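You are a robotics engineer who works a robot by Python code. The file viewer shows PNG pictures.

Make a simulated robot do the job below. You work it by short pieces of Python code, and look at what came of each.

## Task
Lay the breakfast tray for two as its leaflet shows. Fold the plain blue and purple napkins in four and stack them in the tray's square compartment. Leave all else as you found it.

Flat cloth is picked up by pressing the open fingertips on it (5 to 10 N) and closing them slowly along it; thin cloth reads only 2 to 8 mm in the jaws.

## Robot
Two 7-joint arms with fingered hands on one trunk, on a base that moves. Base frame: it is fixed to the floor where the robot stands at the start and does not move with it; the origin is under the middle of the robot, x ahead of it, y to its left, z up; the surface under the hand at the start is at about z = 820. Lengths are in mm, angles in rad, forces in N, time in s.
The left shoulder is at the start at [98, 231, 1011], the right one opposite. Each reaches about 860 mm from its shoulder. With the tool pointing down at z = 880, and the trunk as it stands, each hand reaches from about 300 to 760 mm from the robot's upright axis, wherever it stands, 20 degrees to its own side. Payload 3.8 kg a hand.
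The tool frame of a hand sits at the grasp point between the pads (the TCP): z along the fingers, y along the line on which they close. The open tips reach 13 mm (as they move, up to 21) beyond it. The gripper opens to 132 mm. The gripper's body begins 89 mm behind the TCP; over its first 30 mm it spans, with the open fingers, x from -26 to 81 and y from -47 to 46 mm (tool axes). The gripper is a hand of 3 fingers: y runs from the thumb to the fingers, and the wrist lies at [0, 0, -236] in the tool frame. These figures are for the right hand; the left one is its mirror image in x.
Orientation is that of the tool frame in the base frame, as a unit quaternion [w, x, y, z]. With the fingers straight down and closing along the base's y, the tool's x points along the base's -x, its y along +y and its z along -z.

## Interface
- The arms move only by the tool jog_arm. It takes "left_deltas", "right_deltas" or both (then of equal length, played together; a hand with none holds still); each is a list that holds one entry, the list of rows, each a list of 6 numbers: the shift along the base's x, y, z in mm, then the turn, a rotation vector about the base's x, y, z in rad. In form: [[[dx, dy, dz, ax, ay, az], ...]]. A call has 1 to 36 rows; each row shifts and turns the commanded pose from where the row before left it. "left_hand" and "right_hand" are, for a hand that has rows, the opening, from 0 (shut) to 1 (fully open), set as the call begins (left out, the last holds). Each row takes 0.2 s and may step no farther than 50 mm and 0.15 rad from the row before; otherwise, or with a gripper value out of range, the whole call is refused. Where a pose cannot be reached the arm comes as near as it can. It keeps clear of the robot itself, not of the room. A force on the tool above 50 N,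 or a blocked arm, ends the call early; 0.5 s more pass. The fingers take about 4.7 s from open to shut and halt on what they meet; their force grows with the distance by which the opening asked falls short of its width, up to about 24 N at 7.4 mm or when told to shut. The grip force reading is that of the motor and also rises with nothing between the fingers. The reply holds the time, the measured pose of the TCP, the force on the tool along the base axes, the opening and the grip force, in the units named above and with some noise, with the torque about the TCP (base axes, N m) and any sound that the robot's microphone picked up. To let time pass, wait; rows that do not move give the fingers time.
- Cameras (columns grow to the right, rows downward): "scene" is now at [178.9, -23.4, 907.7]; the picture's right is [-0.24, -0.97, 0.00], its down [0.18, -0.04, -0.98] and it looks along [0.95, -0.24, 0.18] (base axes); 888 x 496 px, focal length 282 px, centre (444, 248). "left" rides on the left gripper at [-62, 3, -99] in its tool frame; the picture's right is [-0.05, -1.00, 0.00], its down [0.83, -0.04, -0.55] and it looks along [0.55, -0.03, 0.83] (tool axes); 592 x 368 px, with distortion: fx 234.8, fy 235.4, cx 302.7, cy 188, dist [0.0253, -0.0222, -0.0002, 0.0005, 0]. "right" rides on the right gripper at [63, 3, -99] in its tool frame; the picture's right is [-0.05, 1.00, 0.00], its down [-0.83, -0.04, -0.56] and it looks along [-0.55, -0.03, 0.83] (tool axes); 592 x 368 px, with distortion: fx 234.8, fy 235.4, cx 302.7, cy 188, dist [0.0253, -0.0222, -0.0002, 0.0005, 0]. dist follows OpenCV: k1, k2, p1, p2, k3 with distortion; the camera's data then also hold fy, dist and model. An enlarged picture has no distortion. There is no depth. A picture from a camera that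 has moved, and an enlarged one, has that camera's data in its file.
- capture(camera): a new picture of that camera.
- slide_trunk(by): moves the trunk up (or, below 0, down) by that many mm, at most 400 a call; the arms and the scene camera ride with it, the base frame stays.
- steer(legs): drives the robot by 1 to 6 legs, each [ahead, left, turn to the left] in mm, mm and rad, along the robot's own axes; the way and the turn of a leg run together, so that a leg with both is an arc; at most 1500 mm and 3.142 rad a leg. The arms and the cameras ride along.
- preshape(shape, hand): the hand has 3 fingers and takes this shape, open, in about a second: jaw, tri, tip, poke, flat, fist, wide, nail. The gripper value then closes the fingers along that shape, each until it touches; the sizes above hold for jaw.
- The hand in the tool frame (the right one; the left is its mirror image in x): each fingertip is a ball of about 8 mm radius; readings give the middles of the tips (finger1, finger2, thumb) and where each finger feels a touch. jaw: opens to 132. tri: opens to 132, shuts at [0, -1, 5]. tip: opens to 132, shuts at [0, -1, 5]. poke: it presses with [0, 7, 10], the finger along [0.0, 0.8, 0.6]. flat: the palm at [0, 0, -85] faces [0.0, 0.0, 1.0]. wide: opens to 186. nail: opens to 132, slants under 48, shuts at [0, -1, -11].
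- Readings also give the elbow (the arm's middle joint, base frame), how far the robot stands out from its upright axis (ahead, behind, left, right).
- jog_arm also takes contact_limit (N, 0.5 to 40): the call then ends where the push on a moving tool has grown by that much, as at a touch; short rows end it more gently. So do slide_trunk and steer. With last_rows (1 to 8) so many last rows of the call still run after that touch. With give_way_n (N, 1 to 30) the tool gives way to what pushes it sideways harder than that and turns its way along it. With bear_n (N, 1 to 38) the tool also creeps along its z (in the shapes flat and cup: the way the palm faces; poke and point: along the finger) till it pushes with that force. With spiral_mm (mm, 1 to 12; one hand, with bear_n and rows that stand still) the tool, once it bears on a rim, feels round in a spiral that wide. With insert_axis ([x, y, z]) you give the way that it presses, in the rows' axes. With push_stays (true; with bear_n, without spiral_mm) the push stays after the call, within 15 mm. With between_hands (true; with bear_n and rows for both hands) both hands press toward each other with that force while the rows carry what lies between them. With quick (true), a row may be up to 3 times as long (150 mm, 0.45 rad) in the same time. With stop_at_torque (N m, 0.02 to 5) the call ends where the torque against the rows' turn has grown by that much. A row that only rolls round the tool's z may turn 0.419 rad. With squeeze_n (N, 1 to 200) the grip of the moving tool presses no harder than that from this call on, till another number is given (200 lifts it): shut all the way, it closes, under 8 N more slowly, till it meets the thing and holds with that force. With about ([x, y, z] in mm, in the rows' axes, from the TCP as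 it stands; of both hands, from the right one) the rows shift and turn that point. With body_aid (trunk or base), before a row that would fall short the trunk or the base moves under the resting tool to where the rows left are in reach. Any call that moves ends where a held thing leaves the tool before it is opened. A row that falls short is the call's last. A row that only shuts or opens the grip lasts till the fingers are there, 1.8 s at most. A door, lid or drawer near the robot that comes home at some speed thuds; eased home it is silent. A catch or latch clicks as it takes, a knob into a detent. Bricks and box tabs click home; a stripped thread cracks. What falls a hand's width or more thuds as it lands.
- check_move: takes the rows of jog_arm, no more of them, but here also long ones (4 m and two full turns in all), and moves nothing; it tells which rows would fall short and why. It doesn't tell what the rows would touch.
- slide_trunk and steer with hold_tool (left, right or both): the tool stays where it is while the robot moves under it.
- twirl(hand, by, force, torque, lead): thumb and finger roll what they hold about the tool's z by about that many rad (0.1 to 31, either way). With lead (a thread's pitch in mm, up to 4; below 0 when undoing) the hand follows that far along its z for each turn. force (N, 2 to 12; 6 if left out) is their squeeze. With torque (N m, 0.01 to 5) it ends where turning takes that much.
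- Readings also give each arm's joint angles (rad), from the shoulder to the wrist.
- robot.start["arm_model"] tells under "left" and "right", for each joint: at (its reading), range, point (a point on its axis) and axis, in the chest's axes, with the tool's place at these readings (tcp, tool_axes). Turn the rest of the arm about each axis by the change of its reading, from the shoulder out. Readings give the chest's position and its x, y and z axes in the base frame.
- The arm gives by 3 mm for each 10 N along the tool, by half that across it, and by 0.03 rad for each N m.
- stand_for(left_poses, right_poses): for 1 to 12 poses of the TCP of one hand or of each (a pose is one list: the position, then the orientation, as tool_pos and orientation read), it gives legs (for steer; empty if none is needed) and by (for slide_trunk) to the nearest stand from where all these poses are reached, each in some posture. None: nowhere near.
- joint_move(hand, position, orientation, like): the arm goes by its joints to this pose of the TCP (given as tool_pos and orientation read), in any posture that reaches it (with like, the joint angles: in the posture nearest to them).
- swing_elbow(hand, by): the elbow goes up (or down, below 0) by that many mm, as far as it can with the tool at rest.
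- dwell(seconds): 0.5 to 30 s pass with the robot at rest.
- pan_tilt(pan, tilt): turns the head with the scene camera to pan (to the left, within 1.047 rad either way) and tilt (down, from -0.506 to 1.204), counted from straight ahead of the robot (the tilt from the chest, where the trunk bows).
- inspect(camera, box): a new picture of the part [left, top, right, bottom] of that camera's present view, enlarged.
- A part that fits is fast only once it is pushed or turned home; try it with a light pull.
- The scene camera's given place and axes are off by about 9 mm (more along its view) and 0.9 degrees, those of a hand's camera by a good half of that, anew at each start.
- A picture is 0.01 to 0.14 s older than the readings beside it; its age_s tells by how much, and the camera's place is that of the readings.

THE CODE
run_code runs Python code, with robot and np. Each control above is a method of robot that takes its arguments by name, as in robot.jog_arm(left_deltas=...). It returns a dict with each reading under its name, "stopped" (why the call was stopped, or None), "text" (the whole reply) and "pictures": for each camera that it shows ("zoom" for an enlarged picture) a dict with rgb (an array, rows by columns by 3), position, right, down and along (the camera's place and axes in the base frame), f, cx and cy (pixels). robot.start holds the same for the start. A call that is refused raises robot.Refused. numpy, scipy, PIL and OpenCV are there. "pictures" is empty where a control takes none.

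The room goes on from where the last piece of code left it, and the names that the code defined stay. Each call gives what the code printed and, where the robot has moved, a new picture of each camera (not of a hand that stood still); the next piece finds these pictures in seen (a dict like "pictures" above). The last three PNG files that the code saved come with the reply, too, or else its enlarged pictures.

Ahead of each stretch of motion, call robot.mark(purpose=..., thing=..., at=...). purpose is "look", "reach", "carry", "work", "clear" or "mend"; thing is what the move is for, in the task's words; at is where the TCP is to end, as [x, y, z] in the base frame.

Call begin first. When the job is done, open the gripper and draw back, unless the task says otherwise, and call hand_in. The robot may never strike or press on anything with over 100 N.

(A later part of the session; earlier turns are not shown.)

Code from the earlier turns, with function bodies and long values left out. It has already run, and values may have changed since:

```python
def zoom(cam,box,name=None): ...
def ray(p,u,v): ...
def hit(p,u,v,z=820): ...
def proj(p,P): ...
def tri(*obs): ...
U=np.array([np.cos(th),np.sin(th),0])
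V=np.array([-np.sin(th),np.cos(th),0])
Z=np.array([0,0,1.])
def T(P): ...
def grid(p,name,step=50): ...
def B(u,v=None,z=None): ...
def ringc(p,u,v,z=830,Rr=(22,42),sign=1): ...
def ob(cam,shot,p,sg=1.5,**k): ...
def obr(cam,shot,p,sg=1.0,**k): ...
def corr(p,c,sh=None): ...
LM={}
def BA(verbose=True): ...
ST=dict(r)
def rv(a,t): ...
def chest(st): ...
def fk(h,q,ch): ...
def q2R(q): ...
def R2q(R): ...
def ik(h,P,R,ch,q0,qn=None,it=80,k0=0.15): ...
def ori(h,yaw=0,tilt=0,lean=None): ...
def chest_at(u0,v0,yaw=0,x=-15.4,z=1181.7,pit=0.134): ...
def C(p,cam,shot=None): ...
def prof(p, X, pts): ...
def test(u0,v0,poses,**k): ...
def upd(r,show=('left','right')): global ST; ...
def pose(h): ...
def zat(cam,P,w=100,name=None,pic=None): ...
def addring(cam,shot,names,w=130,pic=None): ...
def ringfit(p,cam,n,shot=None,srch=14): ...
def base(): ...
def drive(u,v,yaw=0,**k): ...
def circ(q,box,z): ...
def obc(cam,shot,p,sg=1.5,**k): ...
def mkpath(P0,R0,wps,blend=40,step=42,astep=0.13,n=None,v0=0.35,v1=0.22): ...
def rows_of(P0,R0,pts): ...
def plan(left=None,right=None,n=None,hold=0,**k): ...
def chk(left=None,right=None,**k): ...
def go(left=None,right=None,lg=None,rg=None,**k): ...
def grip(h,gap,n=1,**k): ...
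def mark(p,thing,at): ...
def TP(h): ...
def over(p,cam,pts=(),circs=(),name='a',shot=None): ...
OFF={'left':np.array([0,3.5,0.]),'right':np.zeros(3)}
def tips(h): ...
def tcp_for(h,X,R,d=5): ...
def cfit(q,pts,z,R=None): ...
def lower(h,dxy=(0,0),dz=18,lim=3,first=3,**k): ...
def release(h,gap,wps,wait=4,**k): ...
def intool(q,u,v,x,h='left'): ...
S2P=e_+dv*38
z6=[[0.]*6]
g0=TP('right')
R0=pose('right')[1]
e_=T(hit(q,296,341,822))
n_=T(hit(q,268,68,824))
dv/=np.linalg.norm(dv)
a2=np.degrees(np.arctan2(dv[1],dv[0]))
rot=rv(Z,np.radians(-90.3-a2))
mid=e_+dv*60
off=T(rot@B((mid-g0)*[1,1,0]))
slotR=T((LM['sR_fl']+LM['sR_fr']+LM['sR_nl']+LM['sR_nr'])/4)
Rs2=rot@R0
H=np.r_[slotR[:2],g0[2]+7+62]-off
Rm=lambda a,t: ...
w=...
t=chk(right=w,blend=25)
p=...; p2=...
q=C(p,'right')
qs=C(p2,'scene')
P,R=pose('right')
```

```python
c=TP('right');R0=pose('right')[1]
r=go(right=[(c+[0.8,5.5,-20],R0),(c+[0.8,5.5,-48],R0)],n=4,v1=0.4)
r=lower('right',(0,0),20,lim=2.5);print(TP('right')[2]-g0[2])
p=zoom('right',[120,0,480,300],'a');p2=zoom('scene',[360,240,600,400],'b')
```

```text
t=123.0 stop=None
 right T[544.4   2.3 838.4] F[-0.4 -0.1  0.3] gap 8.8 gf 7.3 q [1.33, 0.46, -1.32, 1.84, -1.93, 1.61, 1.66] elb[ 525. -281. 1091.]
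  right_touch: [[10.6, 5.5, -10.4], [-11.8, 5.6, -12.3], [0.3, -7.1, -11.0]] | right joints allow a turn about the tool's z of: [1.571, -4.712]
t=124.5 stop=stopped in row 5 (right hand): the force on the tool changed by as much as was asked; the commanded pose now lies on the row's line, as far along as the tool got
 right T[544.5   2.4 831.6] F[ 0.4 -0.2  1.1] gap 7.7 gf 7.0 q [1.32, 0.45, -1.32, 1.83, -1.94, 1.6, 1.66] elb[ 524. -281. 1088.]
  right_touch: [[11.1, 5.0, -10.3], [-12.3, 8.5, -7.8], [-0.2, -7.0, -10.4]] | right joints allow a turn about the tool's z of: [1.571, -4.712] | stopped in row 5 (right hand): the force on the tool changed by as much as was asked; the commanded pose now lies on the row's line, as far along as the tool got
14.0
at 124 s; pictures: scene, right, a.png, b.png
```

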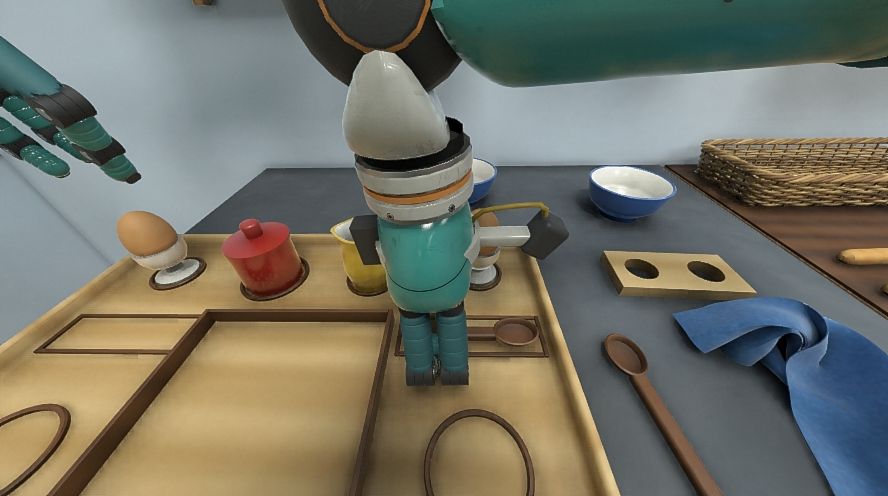

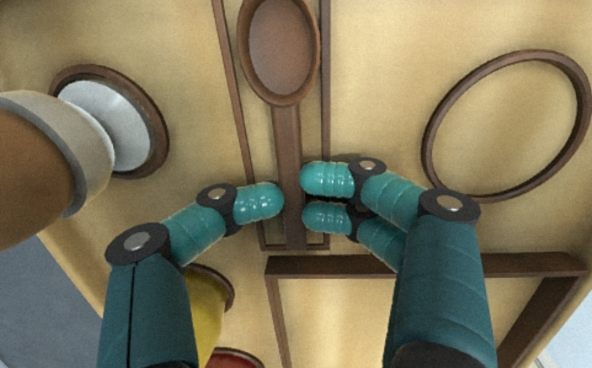

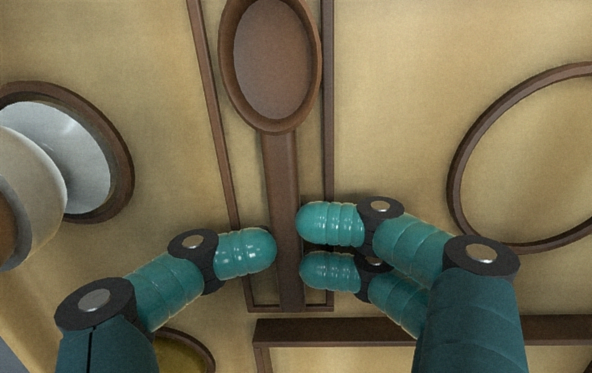

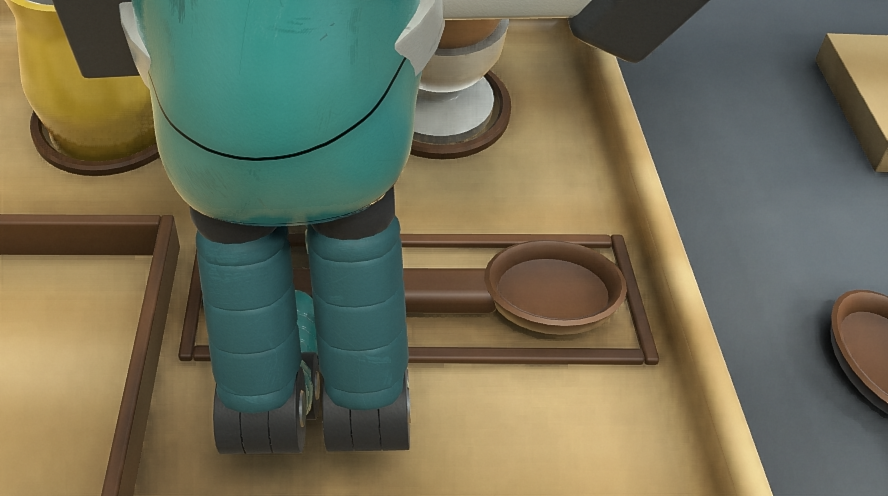

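```python
pz=zoom('right',[240,200,350,280],'a');q=C(p,'right');qs=C(p2,'scene')
print('end',[T(hit(q,293,311,z)) for z in(834,837)],'rail inner/outer',T(hit(q,265,305,828.5)),T(hit(q,265,311,828.5)))
X,e=tri((q,271,57),(qs,556,283));print('bowl',T(X),e,'tip',T(hit(qs,627,287,X[2])),'rail inner',T(hit(qs,624,287,828.5)))
print('bowl u',T(hit(qs,556,240,X[2])),T(hit(qs,556,326,X[2])),'rails',T(hit(qs,500,246,828.5)),T(hit(qs,500,348,828.5)))
```

```text
end [array([548.8,  45.6, 834. ]), array([548.4,  42.6, 837. ])] rail inner/outer [563.   46.5 828.5] [563.6  50.5 828.5]
bowl [545.4 -58.6 836.2] [1.7, 1.7] tip [543.4 -80.  836.2] rail inner [548.8 -81.9 828.5]
bowl u [559.8 -62.9 836.2] [530.9 -57.5 836.2] rails [563.5 -47.4 828.5] [528.9 -42.7 828.5]
at 124 s; pictures: a.png
```

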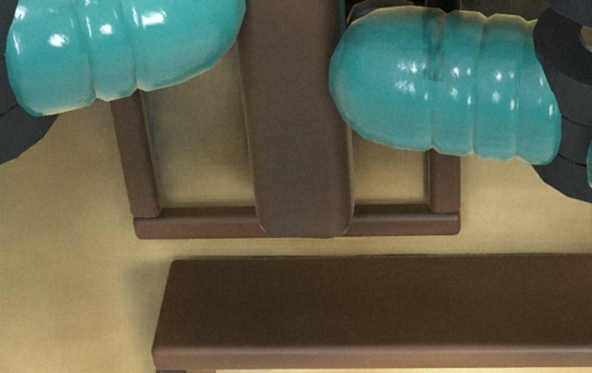

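```python
c=TP('right');R0=pose('right')[1]
mark('clear','spoon',c+[0,0,100]);r=grip('right',20,n=3)
w=[(c+[-1,0,45],R0),(c+[-5,-5,105],R0),(np.array([640,-170,965]),ori('right',-40,10)),(np.array([720,-260,960]),ori('right',-10,20))]
t=chk(right=w,blend=25)
if 'every row' in t:
    r=go(right=w,blend=25)
    p2=zoom('scene',[360,200,600,400],'b')
    mark('reach','bowl',[635,-240,960]);r=upd(robot.preshape(shape='jaw',hand='right'),show=['right'])
    drive(110,20)
```

```text
t=126.1 stop=None
 right T[546.3   2.3 831.5] F[ 3.6 -0.7  1.4] gap 20.7 gf 0.0 q [1.32, 0.45, -1.32, 1.82, -1.94, 1.6, 1.66] elb[ 524. -280. 1088.]
  left_mean force: [-1.22, -0.64, 0.44] | right_mean force: [1.7, -0.84, 0.73] | right_touch: [-, [-13.6, 20.8, -4.8], -] | right joints allow a turn about the tool's z of: [1.571, -4.712]
17 rows: every row is in reach
right fingertips at the last pose, as now bent (base frame): [[636.0, -442.0, 975.0], [615.0, -433.0, 967.0], [641.0, -403.0, 971.0]]
t=129.8 stop=None
 right T[ 718.4 -260.7  959.9] F[-0.  -0.4  0. ] gap 20.9 gf 0.0 q [1.37, 1.19, -1.19, 1.86, -1.88, 1.36, -0.4] elb[ 445. -472. 1202.]
  right joints allow a turn about the tool's z of: [3.491, -2.618]
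t=130.7 stop=None
 right T[ 718.  -260.1  959.9] F[-0.1 -0.4 -0.1] gap 129.8 gf 0.1 q [1.37, 1.19, -1.19, 1.86, -1.88, 1.36, -0.39] elb[ 445. -472. 1202.]
t=132.2 stop=None
 left T[529.3 312.4 971.7] F[-1.2 -0.6  0. ] gap 57.0 gf 0.0 q [1.45, 1.53, -1.34, 2.13, -1.58, 1.2, -0.97] elb[ 281.  542. 1256.]
 right T[ 632.1 -240.3  961.4] F[ 0.2 -0.6 -0.8] gap 131.8 gf 0.0 q [1.37, 1.19, -1.19, 1.86, -1.88, 1.36, -0.4] elb[ 358. -451. 1202.]
base [107.808, 20.517, 0.001]
at 132 s; pictures: scene, right, left, b.png
```

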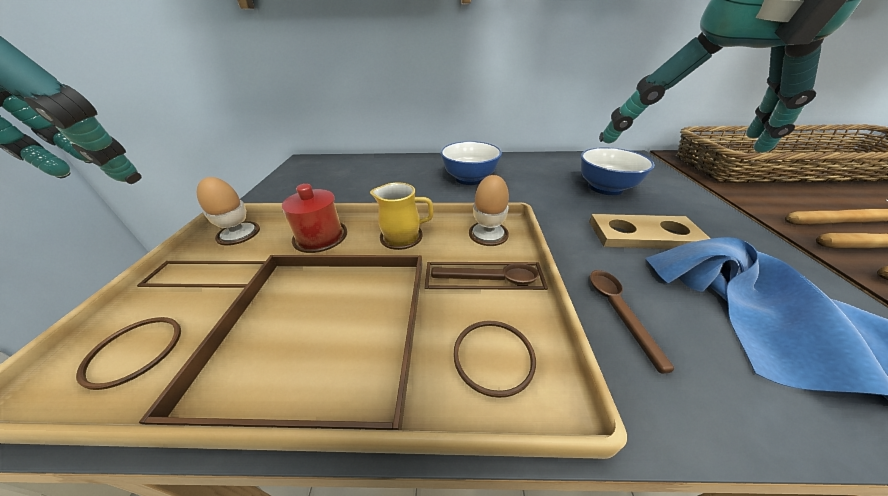

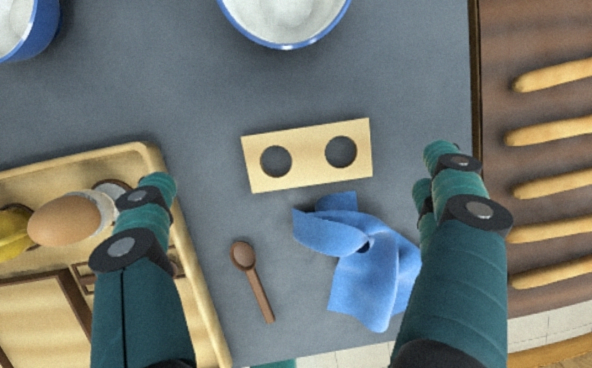

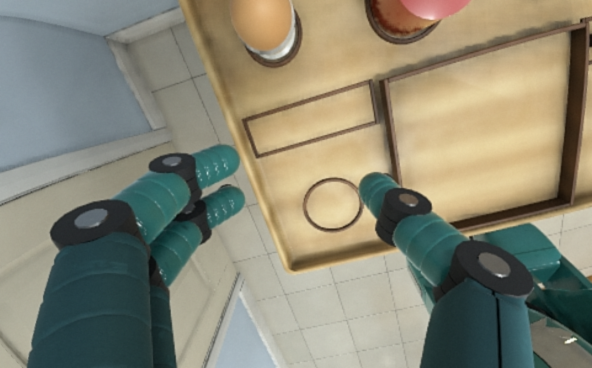

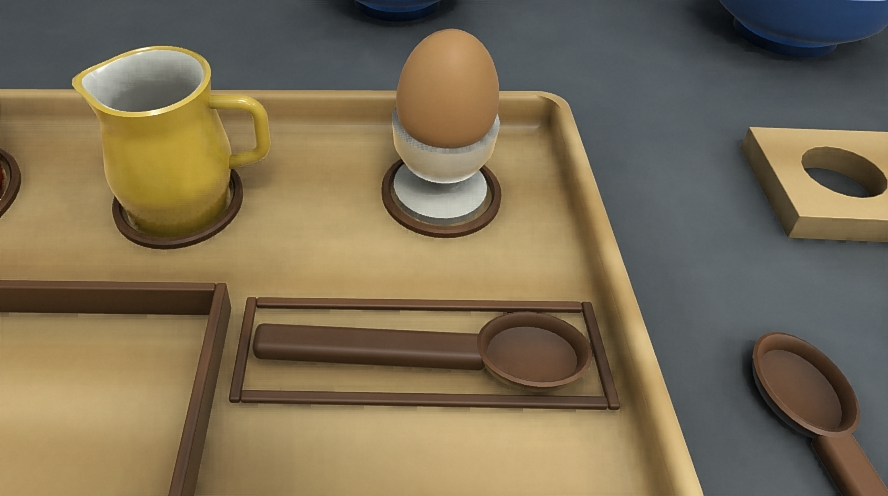

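```python
S7=dict(seen);qs=C(S7['scene'],'scene')
print([T(hit(qs,*uv,z)) for uv,z in[((668,369),822),((606,283),828),((428,264),828.5),((545,288),828.5),((164,263),828.5)]])
S1P=np.array([485.4,-156.8,826]);Rs=ori('left',5.7,0);Gs=tcp_for('left',S1P,Rs)
wl=[(np.array([505,60,950]),ori('left',-5,5)),(Gs+[0,25,75],Rs),(Gs+[0,0,32],Rs)]
RB=ori('right',0,22);GB=tcp_for('right',[772.6,-260.5,858],RB)
wr=[(GB+[-40,0,70],RB),(GB+[-10,0,42],RB)]
t=chk(left=wl,right=wr);chk(left=wl+[(Gs,Rs)],right=wr)
if 'every row' in t:
    mark('reach','spoon',Gs);r=go(left=wl,right=wr,lg=28)
    p=zoom('left',[170,20,430,240]);over(p,'left',tips('left'),[],'a');p2=zat('scene',B(S1P)+[0,0,35],200);over(p2,'scene',tips('left'),[],'b')
```

```text
[array([ 432.4, -163.5,  822. ]), array([ 527.2, -151. ,  828. ]), array([559.5,  45.2, 828.5]), array([519.6, -82.8, 828.5]), array([564.2, 370.4, 828.5])]
15 rows: every row is in reach
left fingertips at the last pose, as now bent (base frame): [[452.0, -236.0, 857.0], [428.0, -234.0, 857.0], [429.0, -309.0, 858.0]]
right fingertips at the last pose, as now bent (base frame): [[674.0, -512.0, 910.0], [652.0, -506.0, 900.0], [698.0, -364.0, 906.0]]
16 rows: every row is in reach
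left fingertips at the last pose, as now bent (base frame): [[452.0, -236.0, 825.0], [428.0, -234.0, 825.0], [429.0, -309.0, 826.0]]
right fingertips at the last pose, as now bent (base frame): [[673.0, -512.0, 910.0], [652.0, -506.0, 900.0], [698.0, -364.0, 906.0]]
t=135.5 stop=None
 left T[ 486.2 -160.8  862.7] F[ 0.6 -0.4 -0.3] gap 29.5 gf 0.0 q [1.66, -0.01, -1.44, 1.14, -1.62, 1.38, 0.0] elb[ 429.  128. 1155.]
 right T[ 762.5 -263.7  909.7] F[-0.6 -0.5  0.1] gap 131.8 gf 0.0 q [1.35, 0.92, -1.21, 1.2, -1.84, 1.14, -0.97] elb[ 405. -391. 1162.]
  left joints allow a turn about the tool's z of: [2.967, -2.967] | right joints allow a turn about the tool's z of: [4.363, -1.92]
at 136 s; pictures: scene, right, left, a.png, b.png
```

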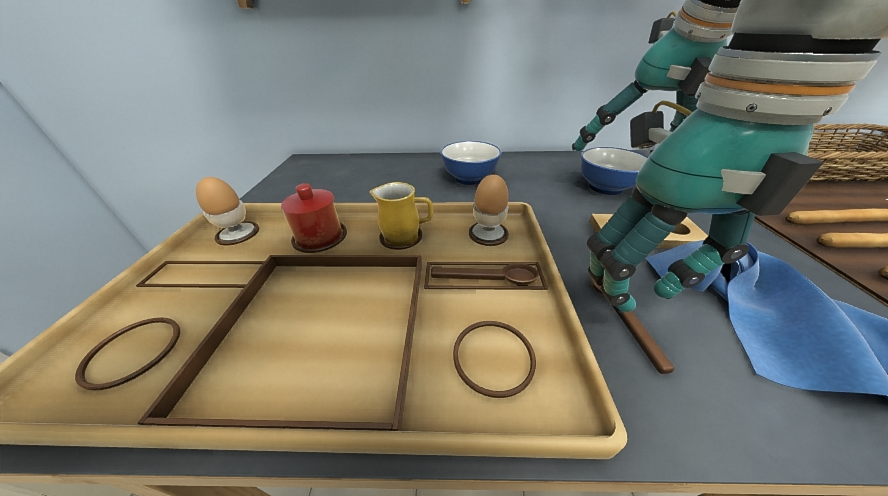

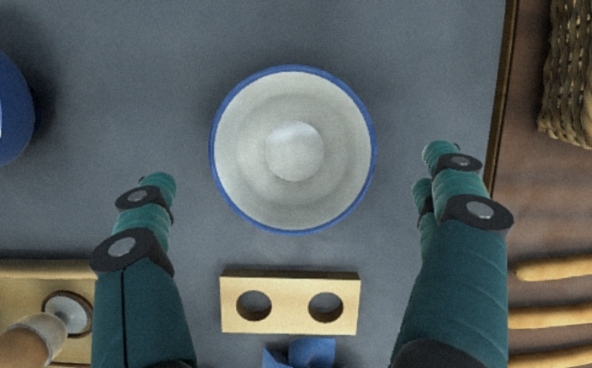

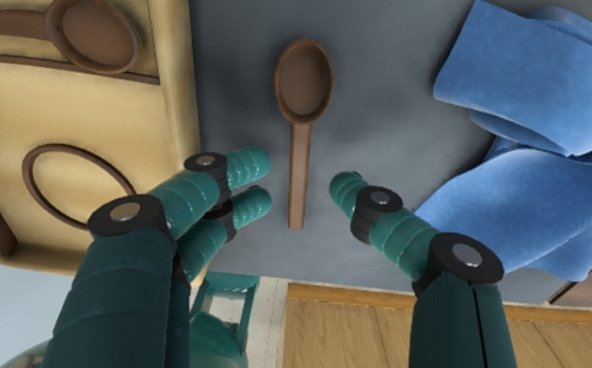

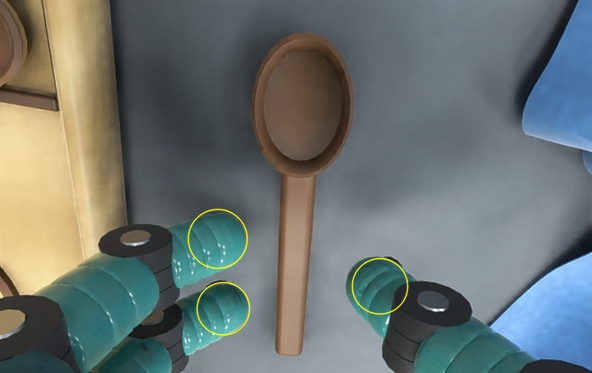

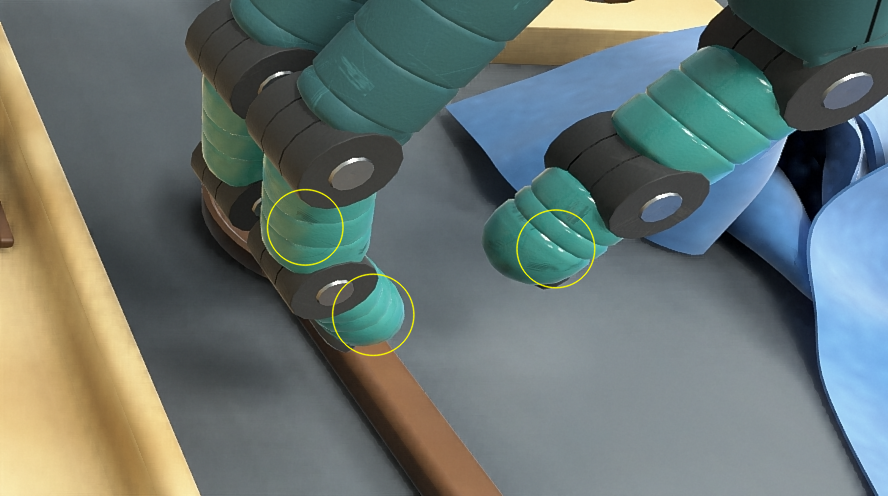

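```python
R8=seen['right'];q=C(p,'left');e_=T(hit(q,289,354,822));n_=T(hit(q,298.5,178,825));dv=(n_-e_)*[1,1,0];dv/=np.linalg.norm(dv);a1=np.degrees(np.arctan2(dv[1],dv[0]));print(e_,n_,a1)
S1P=e_+dv*54;Rs=ori('left',a1,0);Gs=tcp_for('left',[S1P[0],S1P[1],831],Rs);print(Gs)
r=go(left=[(Gs+[0,0,14],Rs),(Gs,Rs)],lg=24,n=3)
r=lower('left',(0,0),12,lim=2,first=2)
p=zoom('left',[170,20,430,240]);over(p,'left',tips('left'),[],'a');p2=zat('scene',B(S1P)+[0,0,15],200,'b')
```

```text
[ 422.7 -162.8  822. ] [ 504.5 -155.   825. ] 5.440273431162673
[ 476.8 -161.1  836. ]
t=136.6 stop=None
 left T[ 476.7 -160.5  836.1] F[-0.1 -0.5  0.2] gap 22.9 gf 0.1 q [1.62, -0.03, -1.48, 1.13, -1.65, 1.35, 0.02] elb[ 425.  125. 1141.]
  left joints allow a turn about the tool's z of: [2.967, -2.967]
t=137.6 stop=stopped in row 3 (left hand): the force on the tool changed by as much as was asked; the commanded pose now lies on the row's line, as far along as the tool got
 left T[ 476.6 -160.5  834.6] F[ 0.2 -0.6  0.1] gap 23.8 gf 0.0 q [1.62, -0.03, -1.48, 1.13, -1.65, 1.35, 0.02] elb[ 425.  125. 1140.]
  left joints allow a turn about the tool's z of: [2.967, -2.967] | stopped in row 3 (left hand): the force on the tool changed by as much as was asked; the commanded pose now lies on the row's line, as far along as the tool got
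at 138 s; pictures: scene, left, a.png, b.png
```

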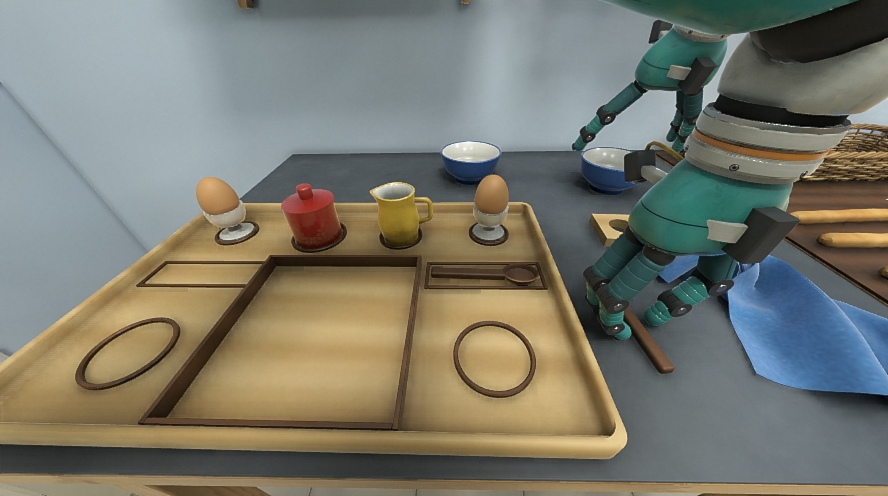

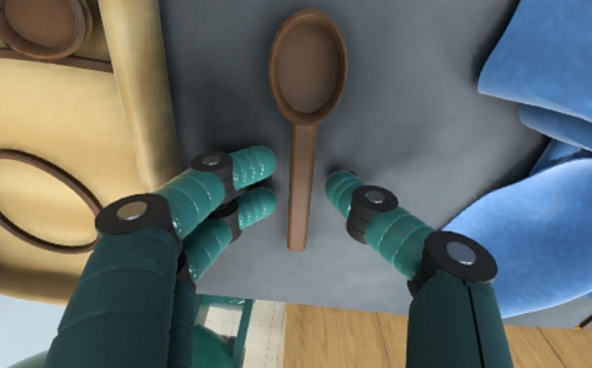

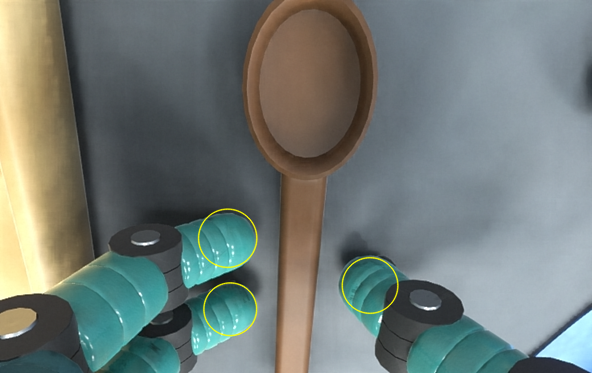

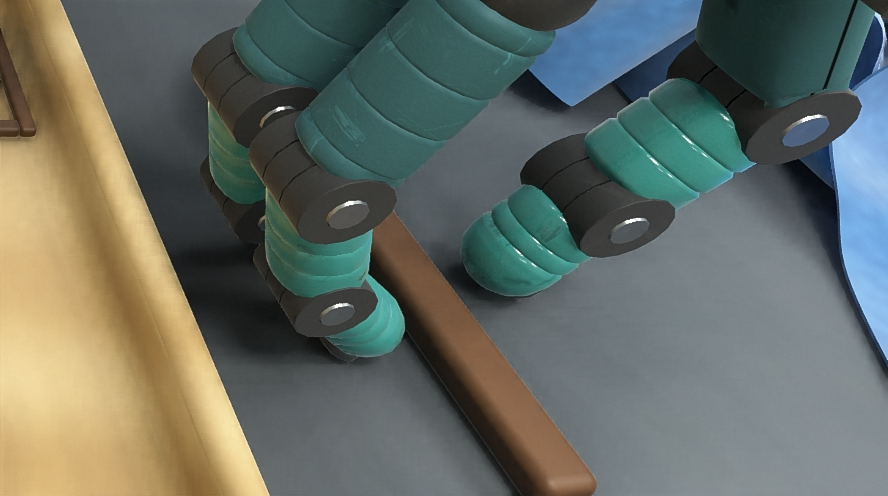

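```python
r=upd(robot.jog_arm(left_deltas=[z6*3],bear_n=2,left_hand=0,squeeze_n=7),show=['left']);print(ST['left_fingertips'])
p=zoom('left',[170,0,430,260],'a');p2=zat('scene',B(S1P)+[0,0,25],200,'b')
```

```text
t=139.2 stop=None
 left T[ 476.7 -160.7  834.3] F[ 0.4 -0.2  2.2] gap 9.0 gf 7.7 q [1.62, -0.03, -1.48, 1.13, -1.65, 1.35, 0.02] elb[ 425.  124. 1140.]
  left_mean force: [0.08, -0.68, 1.48] | left_touch: [[-11.1, 5.1, 6.4], [12.6, 6.3, 5.5], [0.5, -7.6, 7.1]] | right_mean force: [-0.17, -0.42, -0.05] | left joints allow a turn about the tool's z of: [2.967, -2.967]
[[-12.1, 11.2, 5.5], [12.2, 12.2, 4.8], [0.2, -13.2, 3.4]]
at 139 s; pictures: scene, left, a.png, b.png
```

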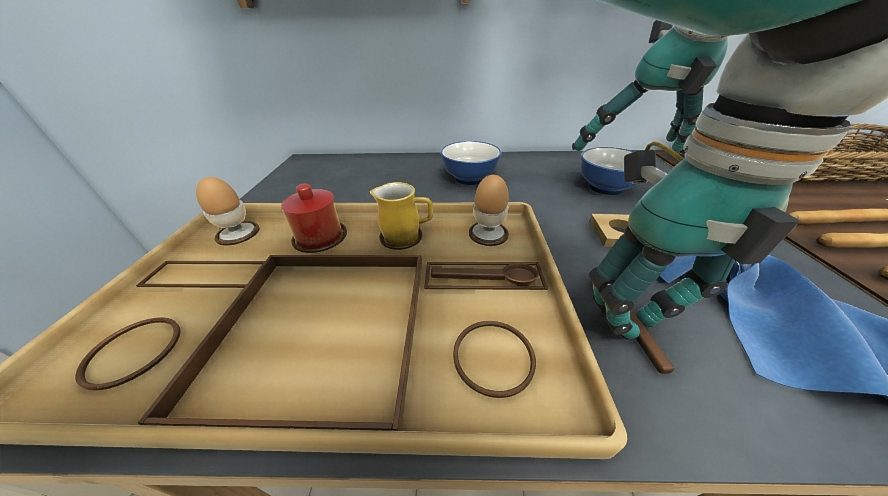

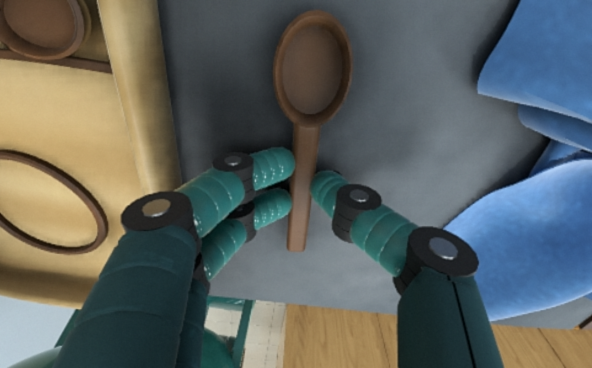

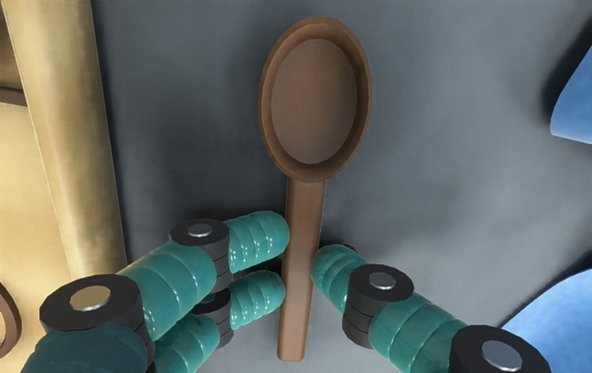

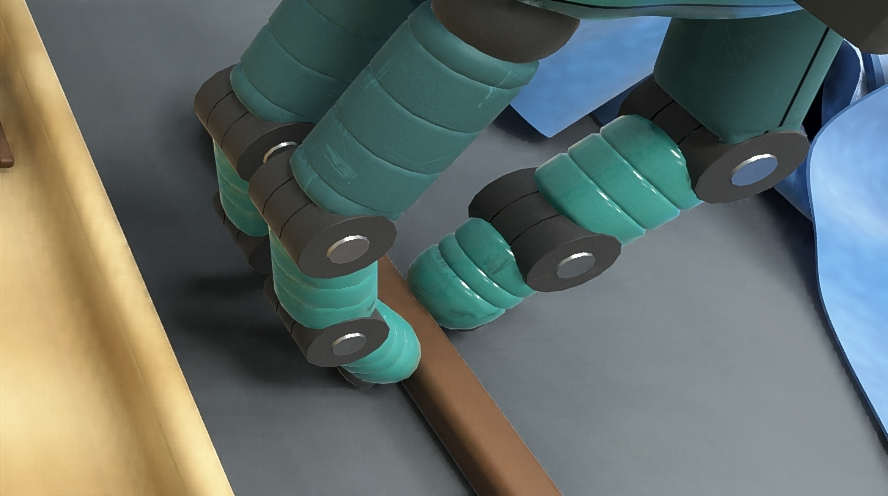

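```python
g0=TP('left');R0=pose('left')[1];q=C(p,'left')
print('knuckle',intool(q,90,297,-23),intool(q,38,312,-23),intool(q,501,354,-11))
for z in(0,2,4):
    e_=T(hit(q,291,361,823+z));t_=T(hit(q,318,16,828+z));print(e_,t_,np.linalg.norm((t_-e_)[:2]))
e_=T(hit(q,291,361,825));t_=T(hit(q,318,16,830));dv=(t_-e_)*[1,1,0];a1=np.degrees(np.arctan2(dv[1],dv[0]));mid=(e_+t_)/2
q7=C(S7['left'],'left');cs=[T(hit(q7,*uv,828.5)) for uv in[(246,120),(259,154),(371,83),(379,123)]];print(cs);slotL=np.mean(cs,0);aL=np.degrees(np.arctan2(*(cs[2]+cs[3]-cs[0]-cs[1])[[1,0]]));print(slotL,aL)
rot=rv(Z,np.radians(aL-a1));off=T(rot@B((mid-g0)*[1,1,0]));Rs2=rot@R0;H=np.r_[slotL[:2],g0[2]+7+40]-off;print(H)
r=upd(robot.jog_arm(left_deltas=[[[0,0,6,0,0,0],[0,0,9,0,0,0]]]),show=['left'])
Rm=lambda a:rv(Z,np.radians(a))@R0
w=[(g0+[0,5,60],Rm(0)),(np.array([480,50,910]),Rm(-45)),(np.array([515,260,910]),Rm(-90)),(H+[-4,-2,22],Rs2),(H,Rs2)]
t=chk(left=w,blend=30)
if 'every row' in t and ST['left_finger_gap']>6:
    mark('carry','spoon',H-[0,0,38]);r=go(left=w,blend=30,step=36)
    p=zoom('left',[120,0,480,300],'a');p2=zoom('scene',[60,160,340,340],'b')
```

```text
knuckle [-23.   37.7 -44.2] [-23.   44.1 -48.8] [-11.  -43.6 -42.4]
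[ 421.5 -162.7  823. ] [ 545.  -152.3  828. ] 123.94079713511371
[ 423.8 -162.5  825. ] [ 544.9 -152.2  830. ] 121.54757271645141
[ 426.1 -162.2  827. ] [ 544.8 -152.2  832. ] 119.15434835708406
[array([565.4, 364.1, 828.5]), array([529. , 364. , 828.5]), array([562.1, 236.9, 828.5]), array([523.2, 236. , 828.5])]
[544.9 300.3 828.5] -92.03117086108038
[542.5 308.2 881.3]
t=140.0 stop=None
 left T[ 477.2 -160.5  848.5] F[ 0.2 -0.6 -0.4] gap 9.0 gf 6.6 q [1.64, -0.02, -1.47, 1.15, -1.64, 1.37, 0.03] elb[ 427.  127. 1148.]
  left_touch: [[-11.1, 5.6, 4.6], [12.3, 4.3, 4.9], [-0.4, -6.9, 6.4]] | left joints allow a turn about the tool's z of: [2.967, -2.967]
18 rows: every row is in reach
left fingertips at the last pose, as now bent (base frame): [[608.0, 156.0, 876.0], [615.0, 179.0, 876.0], [587.0, 174.0, 877.0]]
t=144.1 stop=None
 left T[542.2 307.9 881.3] F[-0.1 -0.4  0.3] gap 9.0 gf 6.8 q [1.4, 1.28, -1.46, 1.87, -1.58, 1.25, -2.27] elb[ 341.  508. 1211.]
  left_touch: [[-10.6, 4.5, 4.6], [12.0, 5.9, 4.2], [-0.7, -6.3, 5.8]] | left joints allow a turn about the tool's z of: [0.698, -5.236]
at 144 s; pictures: scene, left, a.png, b.png
```

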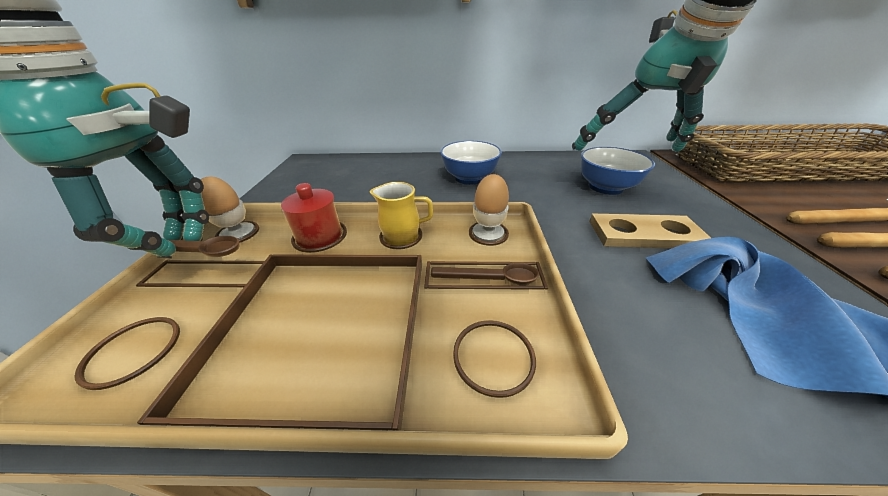

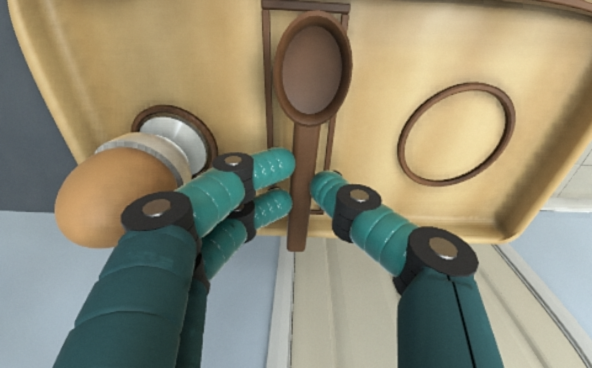

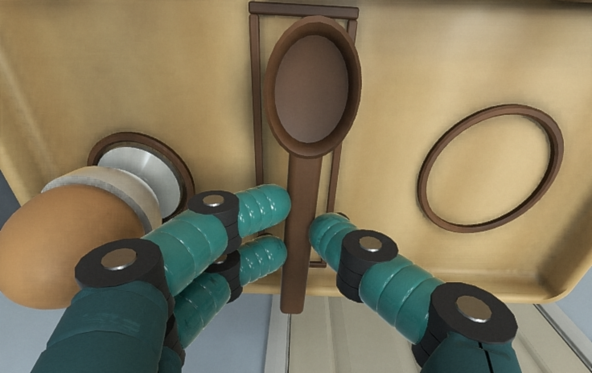

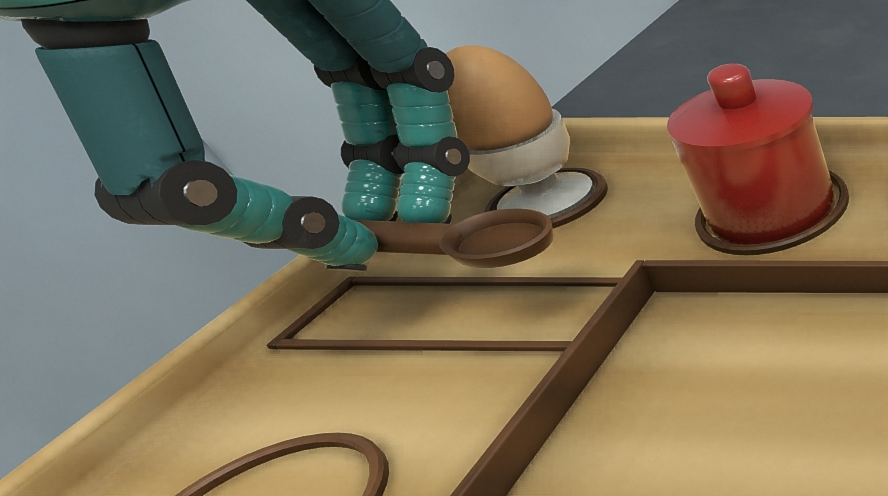

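```python
q=C(p,'left');qs=C(p2,'scene')
for z in(827,829,831):
    cs=[T(hit(q,*uv,z)) for uv in[(254,8),(353,13),(323,264),(259,185)]];print(z,cs)
e_=T(hit(q,292,313,872.5));t_=T(hit(q,318,14,877.5));print(e_,t_,np.linalg.norm((t_-e_)[:2]),np.degrees(np.arctan2(*(t_-e_)[[1,0]])))
X,e=tri((q,314,86),(qs,496,235));print('bowl centre',T(X),e)
print('scene slot',[T(hit(qs,*uv,828.5)) for uv in[(353,280),(274,343),(600,281),(560,344)]])
print('cup',cfit(q,[(88,160),(105,138),(130,132),(165,143),(190,170),(195,190)],826,26.9))
```

```text
827 [array([565.4, 233.8, 827. ]), array([525.8, 234.2, 827. ]), array([528.1, 363.6, 827. ]), array([566.9, 310. , 827. ])]
829 [array([565.1, 234. , 829. ]), array([526.1, 234.3, 829. ]), array([528.4, 361.9, 829. ]), array([566.6, 309.1, 829. ])]
831 [array([564.9, 234.1, 831. ]), array([526.4, 234.5, 831. ]), array([528.6, 360.3, 831. ]), array([566.3, 308.2, 831. ])]
[546.9 358.9 872.5] [541.9 238.1 877.5] 120.8763506117529 -92.35798911938868
bowl centre [540.  257.5 874.7] [2.8, 2.8]
scene slot [array([566.3, 367.1, 828.5]), array([527.4, 369. , 828.5]), array([564.5, 254.3, 828.5]), array([526.1, 249.9, 828.5])]
cup (array([629.6, 310.7, 826. ]), 26.9, 1.4)
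at 144 s; pictures: none, as the robot has not moved
```

```python
c=TP('left');R0=rv(Z,np.radians(1.3))@pose('left')[1]
r=go(left=[(c+[2.2,0,-28],R0)],n=3,v1=0.5)
r=lower('left',(0,0),18,lim=2);print(TP('left')[2]-g0[2])
p=zoom('left',[170,0,440,290],'a');p2=zoom('scene',[100,190,300,320],'b')
```

```text
t=145.1 stop=None
 left T[544.4 307.8 853.3] F[ 0.3 -0.5  0. ] gap 9.0 gf 7.6 q [1.35, 1.24, -1.48, 1.83, -1.62, 1.21, -2.26] elb[ 346.  505. 1196.]
  left_touch: [[-10.7, 4.6, 5.1], [12.5, 6.1, 4.8], [0.5, -7.6, 6.5]] | left joints allow a turn about the tool's z of: [0.698, -5.236]
t=146.8 stop=stopped in row 6 (left hand): the force on the tool changed by as much as was asked; the commanded pose now lies on the row's line, as far along as the tool got
 left T[544.8 307.7 842.5] F[ 0.3 -0.2  0. ] gap 9.0 gf 7.1 q [1.33, 1.23, -1.48, 1.82, -1.64, 1.19, -2.26] elb[ 347.  504. 1190.]
  left_touch: [[-11.5, 5.3, 4.1], [12.7, 4.7, 5.0], [-0.3, -7.6, 6.0]] | left joints allow a turn about the tool's z of: [0.698, -5.236] | stopped in row 6 (left hand): the force on the tool changed by as much as was asked; the commanded pose now lies on the row's line, as far along as the tool got
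8.200000000000045
at 147 s; pictures: scene, left, a.png, b.png
```

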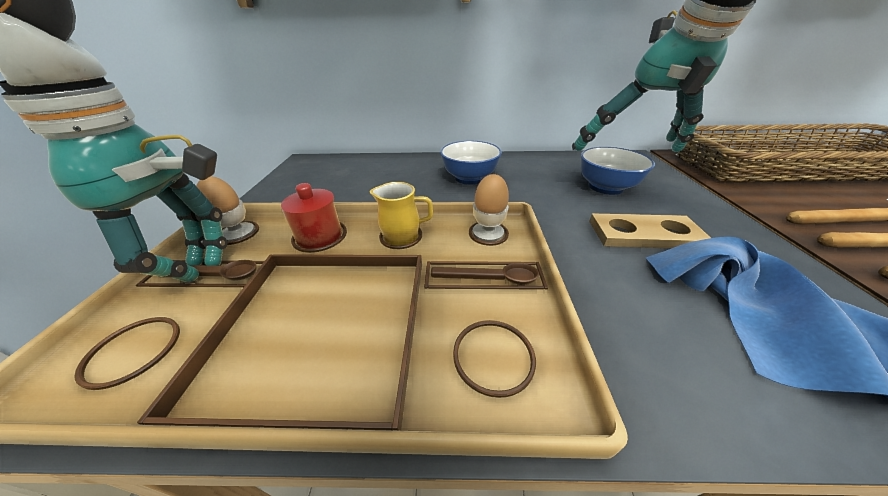

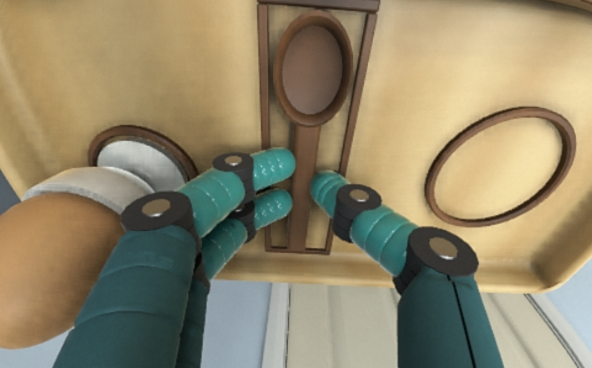

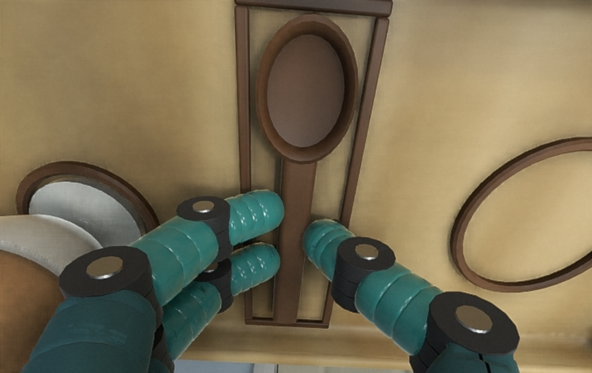

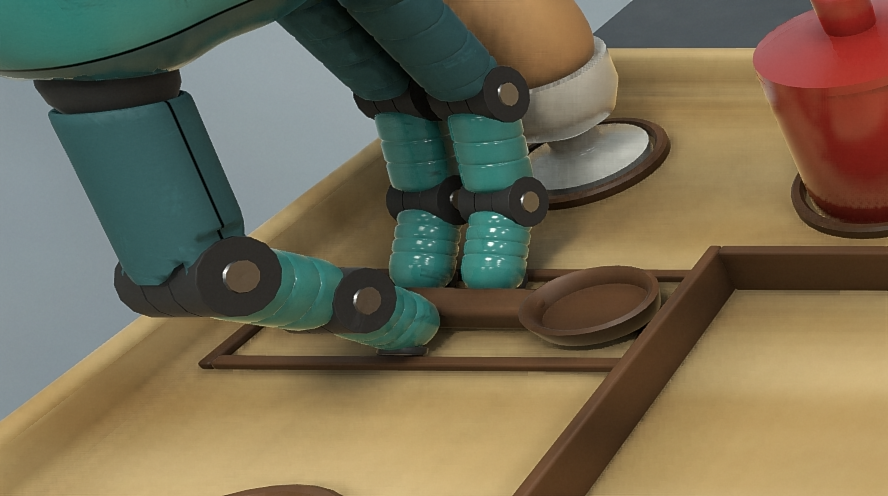

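```python
c=TP('left');R0=pose('left')[1]
mark('clear','spoon',c+[0,0,100])
r=upd(robot.jog_arm(left_deltas=[[[0,0,0,0,0,0],[0,0,1,0,0,0],[0,0,2,0,0,0]]],left_hand=17/132),show=['left'])
r=go(left=[(c+[-3,0,45],R0),(c+[-5,-10,100],R0)],v1=0.6)
p2=zoom('scene',[100,190,300,320],'b')
X,R,e=circ(C(R8,'right'),(208,65,378,235),871);BBc=T(X);print(BBc,R)
GB=tcp_for('right',[BBc[0],BBc[1],858],RB)
RA=ori('left',-25,33);GA=tcp_for('left',[818.5,-20.7,858],RA)
wl=[(np.array([640,150,960]),ori('left',-55,20)),(GA+[-60,28,75],RA),(GA+[-14,6,42],RA)]
wr=[(GB+[-3,0,20],RB),(GB,RB)]
t=chk(left=wl,right=wr,n=18);chk(left=wl+[(GA,RA)])
if 'every row' in t:
    mark('reach','bowl',GA);r=go(left=wl,right=wr,lg=132,n=18)
    p=zoom('left',[130,20,480,280],'a')
```

```text
t=148.5 stop=None
 left T[544.3 307.7 845.3] F[ 0.2 -0.5  0.7] gap 17.6 gf 0.0 q [1.33, 1.23, -1.48, 1.82, -1.63, 1.2, -2.26] elb[ 347.  504. 1192.]
  left_touch: [-, -, [-1.1, -20.5, 14.1]] | left joints allow a turn about the tool's z of: [0.698, -5.236]
t=149.8 stop=None
 left T[540.1 297.5 942.4] F[ 0.  -0.6 -0.5] gap 17.6 gf 0.0 q [1.47, 1.32, -1.38, 1.91, -1.49, 1.37, -2.24] elb[ 336.  510. 1234.]
  left joints allow a turn about the tool's z of: [0.698, -5.236]
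[ 772.5 -259.1  871. ] 55.17273477620889
18 rows: every row is in reach
left fingertips at the last pose, as now bent (base frame): [[794.0, -201.0, 907.0], [779.0, -188.0, 894.0], [764.0, -221.0, 901.0]]
right fingertips at the last pose, as now bent (base frame): [[683.0, -512.0, 869.0], [662.0, -507.0, 859.0], [707.0, -365.0, 865.0]]
15 rows: every row is in reach
left fingertips at the last pose, as now bent (base frame): [[806.0, -210.0, 865.0], [791.0, -197.0, 852.0], [777.0, -230.0, 859.0]]
t=153.8 stop=None
 left T[799.9 -16.1 904.7] F[-3.4 -2.2  0.7] gap 131.1 gf 0.0 q [1.57, 0.29, -1.37, 0.77, -1.84, 0.88, -1.11] elb[ 456.  224. 1152.]
 right T[ 771.5 -262.3  868.8] F[-0.3 -0.6 -0.1] gap 131.8 gf 0.2 q [1.32, 0.86, -1.22, 1.1, -1.86, 1.07, -1.0] elb[ 411. -376. 1140.]
  left joints allow a turn about the tool's z of: [1.92, -4.189] | right joints allow a turn about the tool's z of: [4.189, -1.92]
at 154 s; pictures: scene, right, left, b.png, a.png
```

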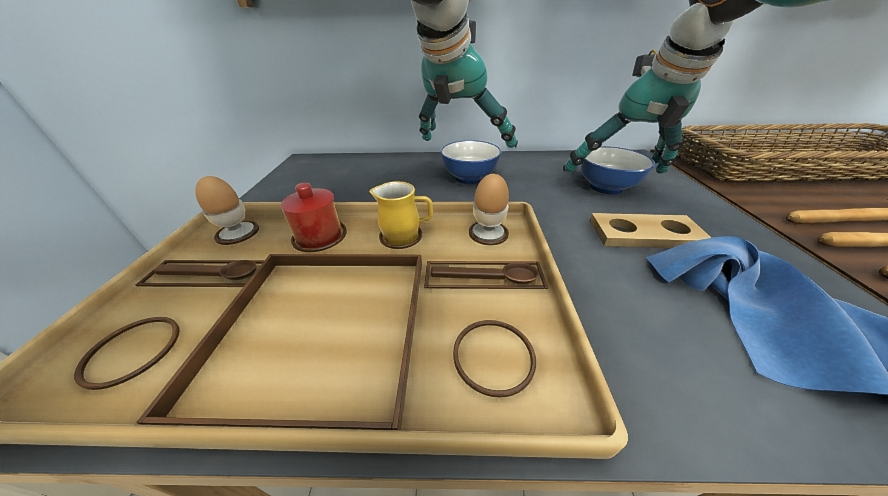

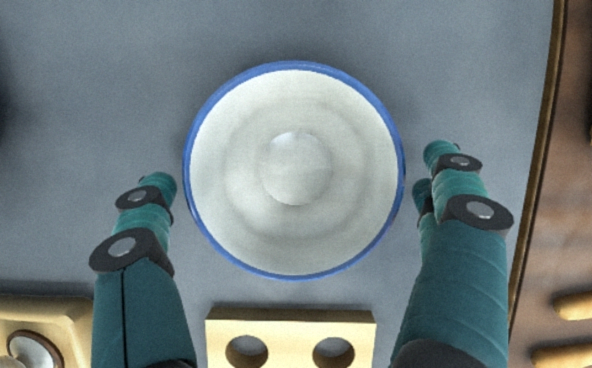

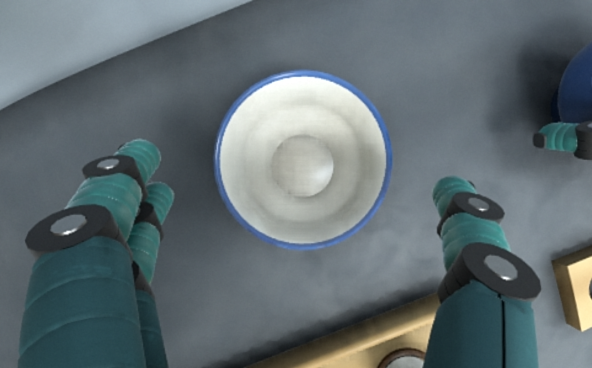

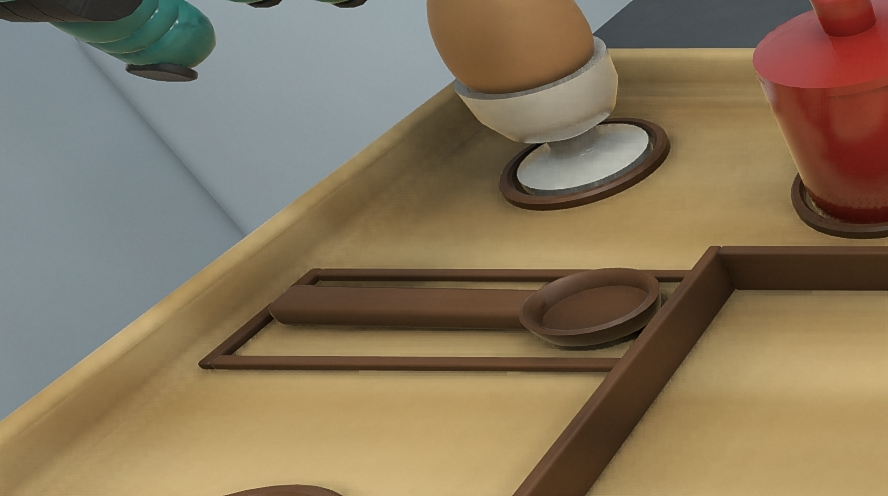

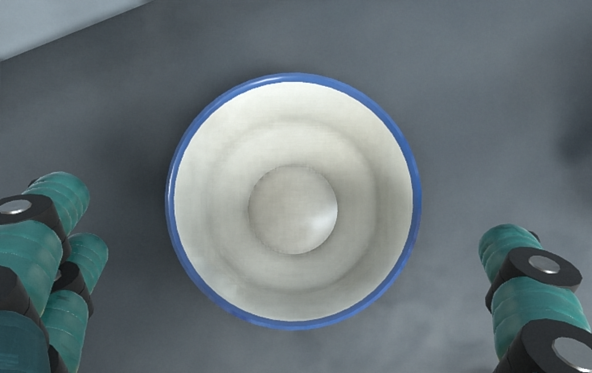

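```python
X,R,e=circ(C(p,'left'),(165,72,423,330),872);BAc=T(X);print(BAc,R)
GA=tcp_for('left',[BAc[0],BAc[1],859],RA)
r=go(left=[(GA+[-2,1,20],RA),(GA,RA)],n=4)
r=upd(robot.jog_arm(left_deltas=[z6*2],right_deltas=[z6*2],left_hand=0,right_hand=0,squeeze_n=14))
r=upd(robot.jog_arm(left_deltas=[z6],right_deltas=[z6],left_hand=0,right_hand=0));print(ST['left_fingertips'],ST['right_fingertips'])
```

```text
[816.9 -22.4 872. ] 55.07242226973097
t=155.0 stop=None
 left T[812.7 -24.7 862.8] F[-2.9 -2.3  1. ] gap 131.1 gf 0.0 q [1.54, 0.09, -1.32, 0.39, -1.76, 0.8, -1.35] elb[ 439.  167. 1125.]
  left joints allow a turn about the tool's z of: [1.571, -4.538]
t=157.5 stop=None
 left T[813.  -24.4 862.9] F[-3.3 -2.2  0.7] gap 98.1 gf 14.0 q [1.54, 0.09, -1.32, 0.39, -1.76, 0.8, -1.35] elb[ 439.  167. 1125.]
 right T[ 771.7 -262.3  868.7] F[-0.2 -0.   0. ] gap 99.0 gf 14.1 q [1.32, 0.86, -1.22, 1.1, -1.86, 1.07, -1.0] elb[ 411. -376. 1140.]
  left_mean force: [-3.47, -1.47, 0.87] | left_touch: [[-10.1, 54.7, -0.9], [9.0, 49.4, 5.5], [-1.9, -51.8, -4.7]] | right_mean force: [-0.39, -0.24, -0.11] | right_touch: [[12.3, 54.1, 0.0], [-11.3, 49.1, 4.1], [0.9, -54.6, -10.1]] | left joints allow a turn about the tool's z of: [1.571, -4.538] | right joints allow a turn about the tool's z of: [4.189, -1.92]
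t=157.7 stop=None
 left T[813.  -24.4 862.9] F[-3.2 -2.4  0.9] gap 98.1 gf 13.9 q [1.54, 0.09, -1.32, 0.39, -1.76, 0.8, -1.35] elb[ 439.  167. 1125.]
 right T[ 771.7 -262.3  868.7] F[-0.2 -0.3 -0.2] gap 98.8 gf 13.6 q [1.32, 0.86, -1.22, 1.1, -1.86, 1.07, -1.0] elb[ 411. -376. 1140.]
  left_mean force: [-3.7, -1.41, 0.92] | left_touch: [[-11.4, 54.4, -1.6], [8.3, 49.2, 5.2], [-1.9, -51.9, -5.2]] | right_mean force: [-0.28, -0.19, -0.05] | right_touch: [[12.1, 53.8, 0.0], [-11.1, 48.5, 4.4], [-0.5, -53.9, -9.8]] | left joints allow a turn about the tool's z of: [1.571, -4.538] | right joints allow a turn about the tool's z of: [4.189, -1.92]
[[-11.8, 57.7, 6.1], [12.3, 55.1, 4.6], [0.5, -57.1, 4.3]] [[11.8, 57.2, 7.0], [-12.2, 55.5, 5.2], [-0.6, -58.3, 4.3]]
at 158 s; pictures: scene, right, left
```

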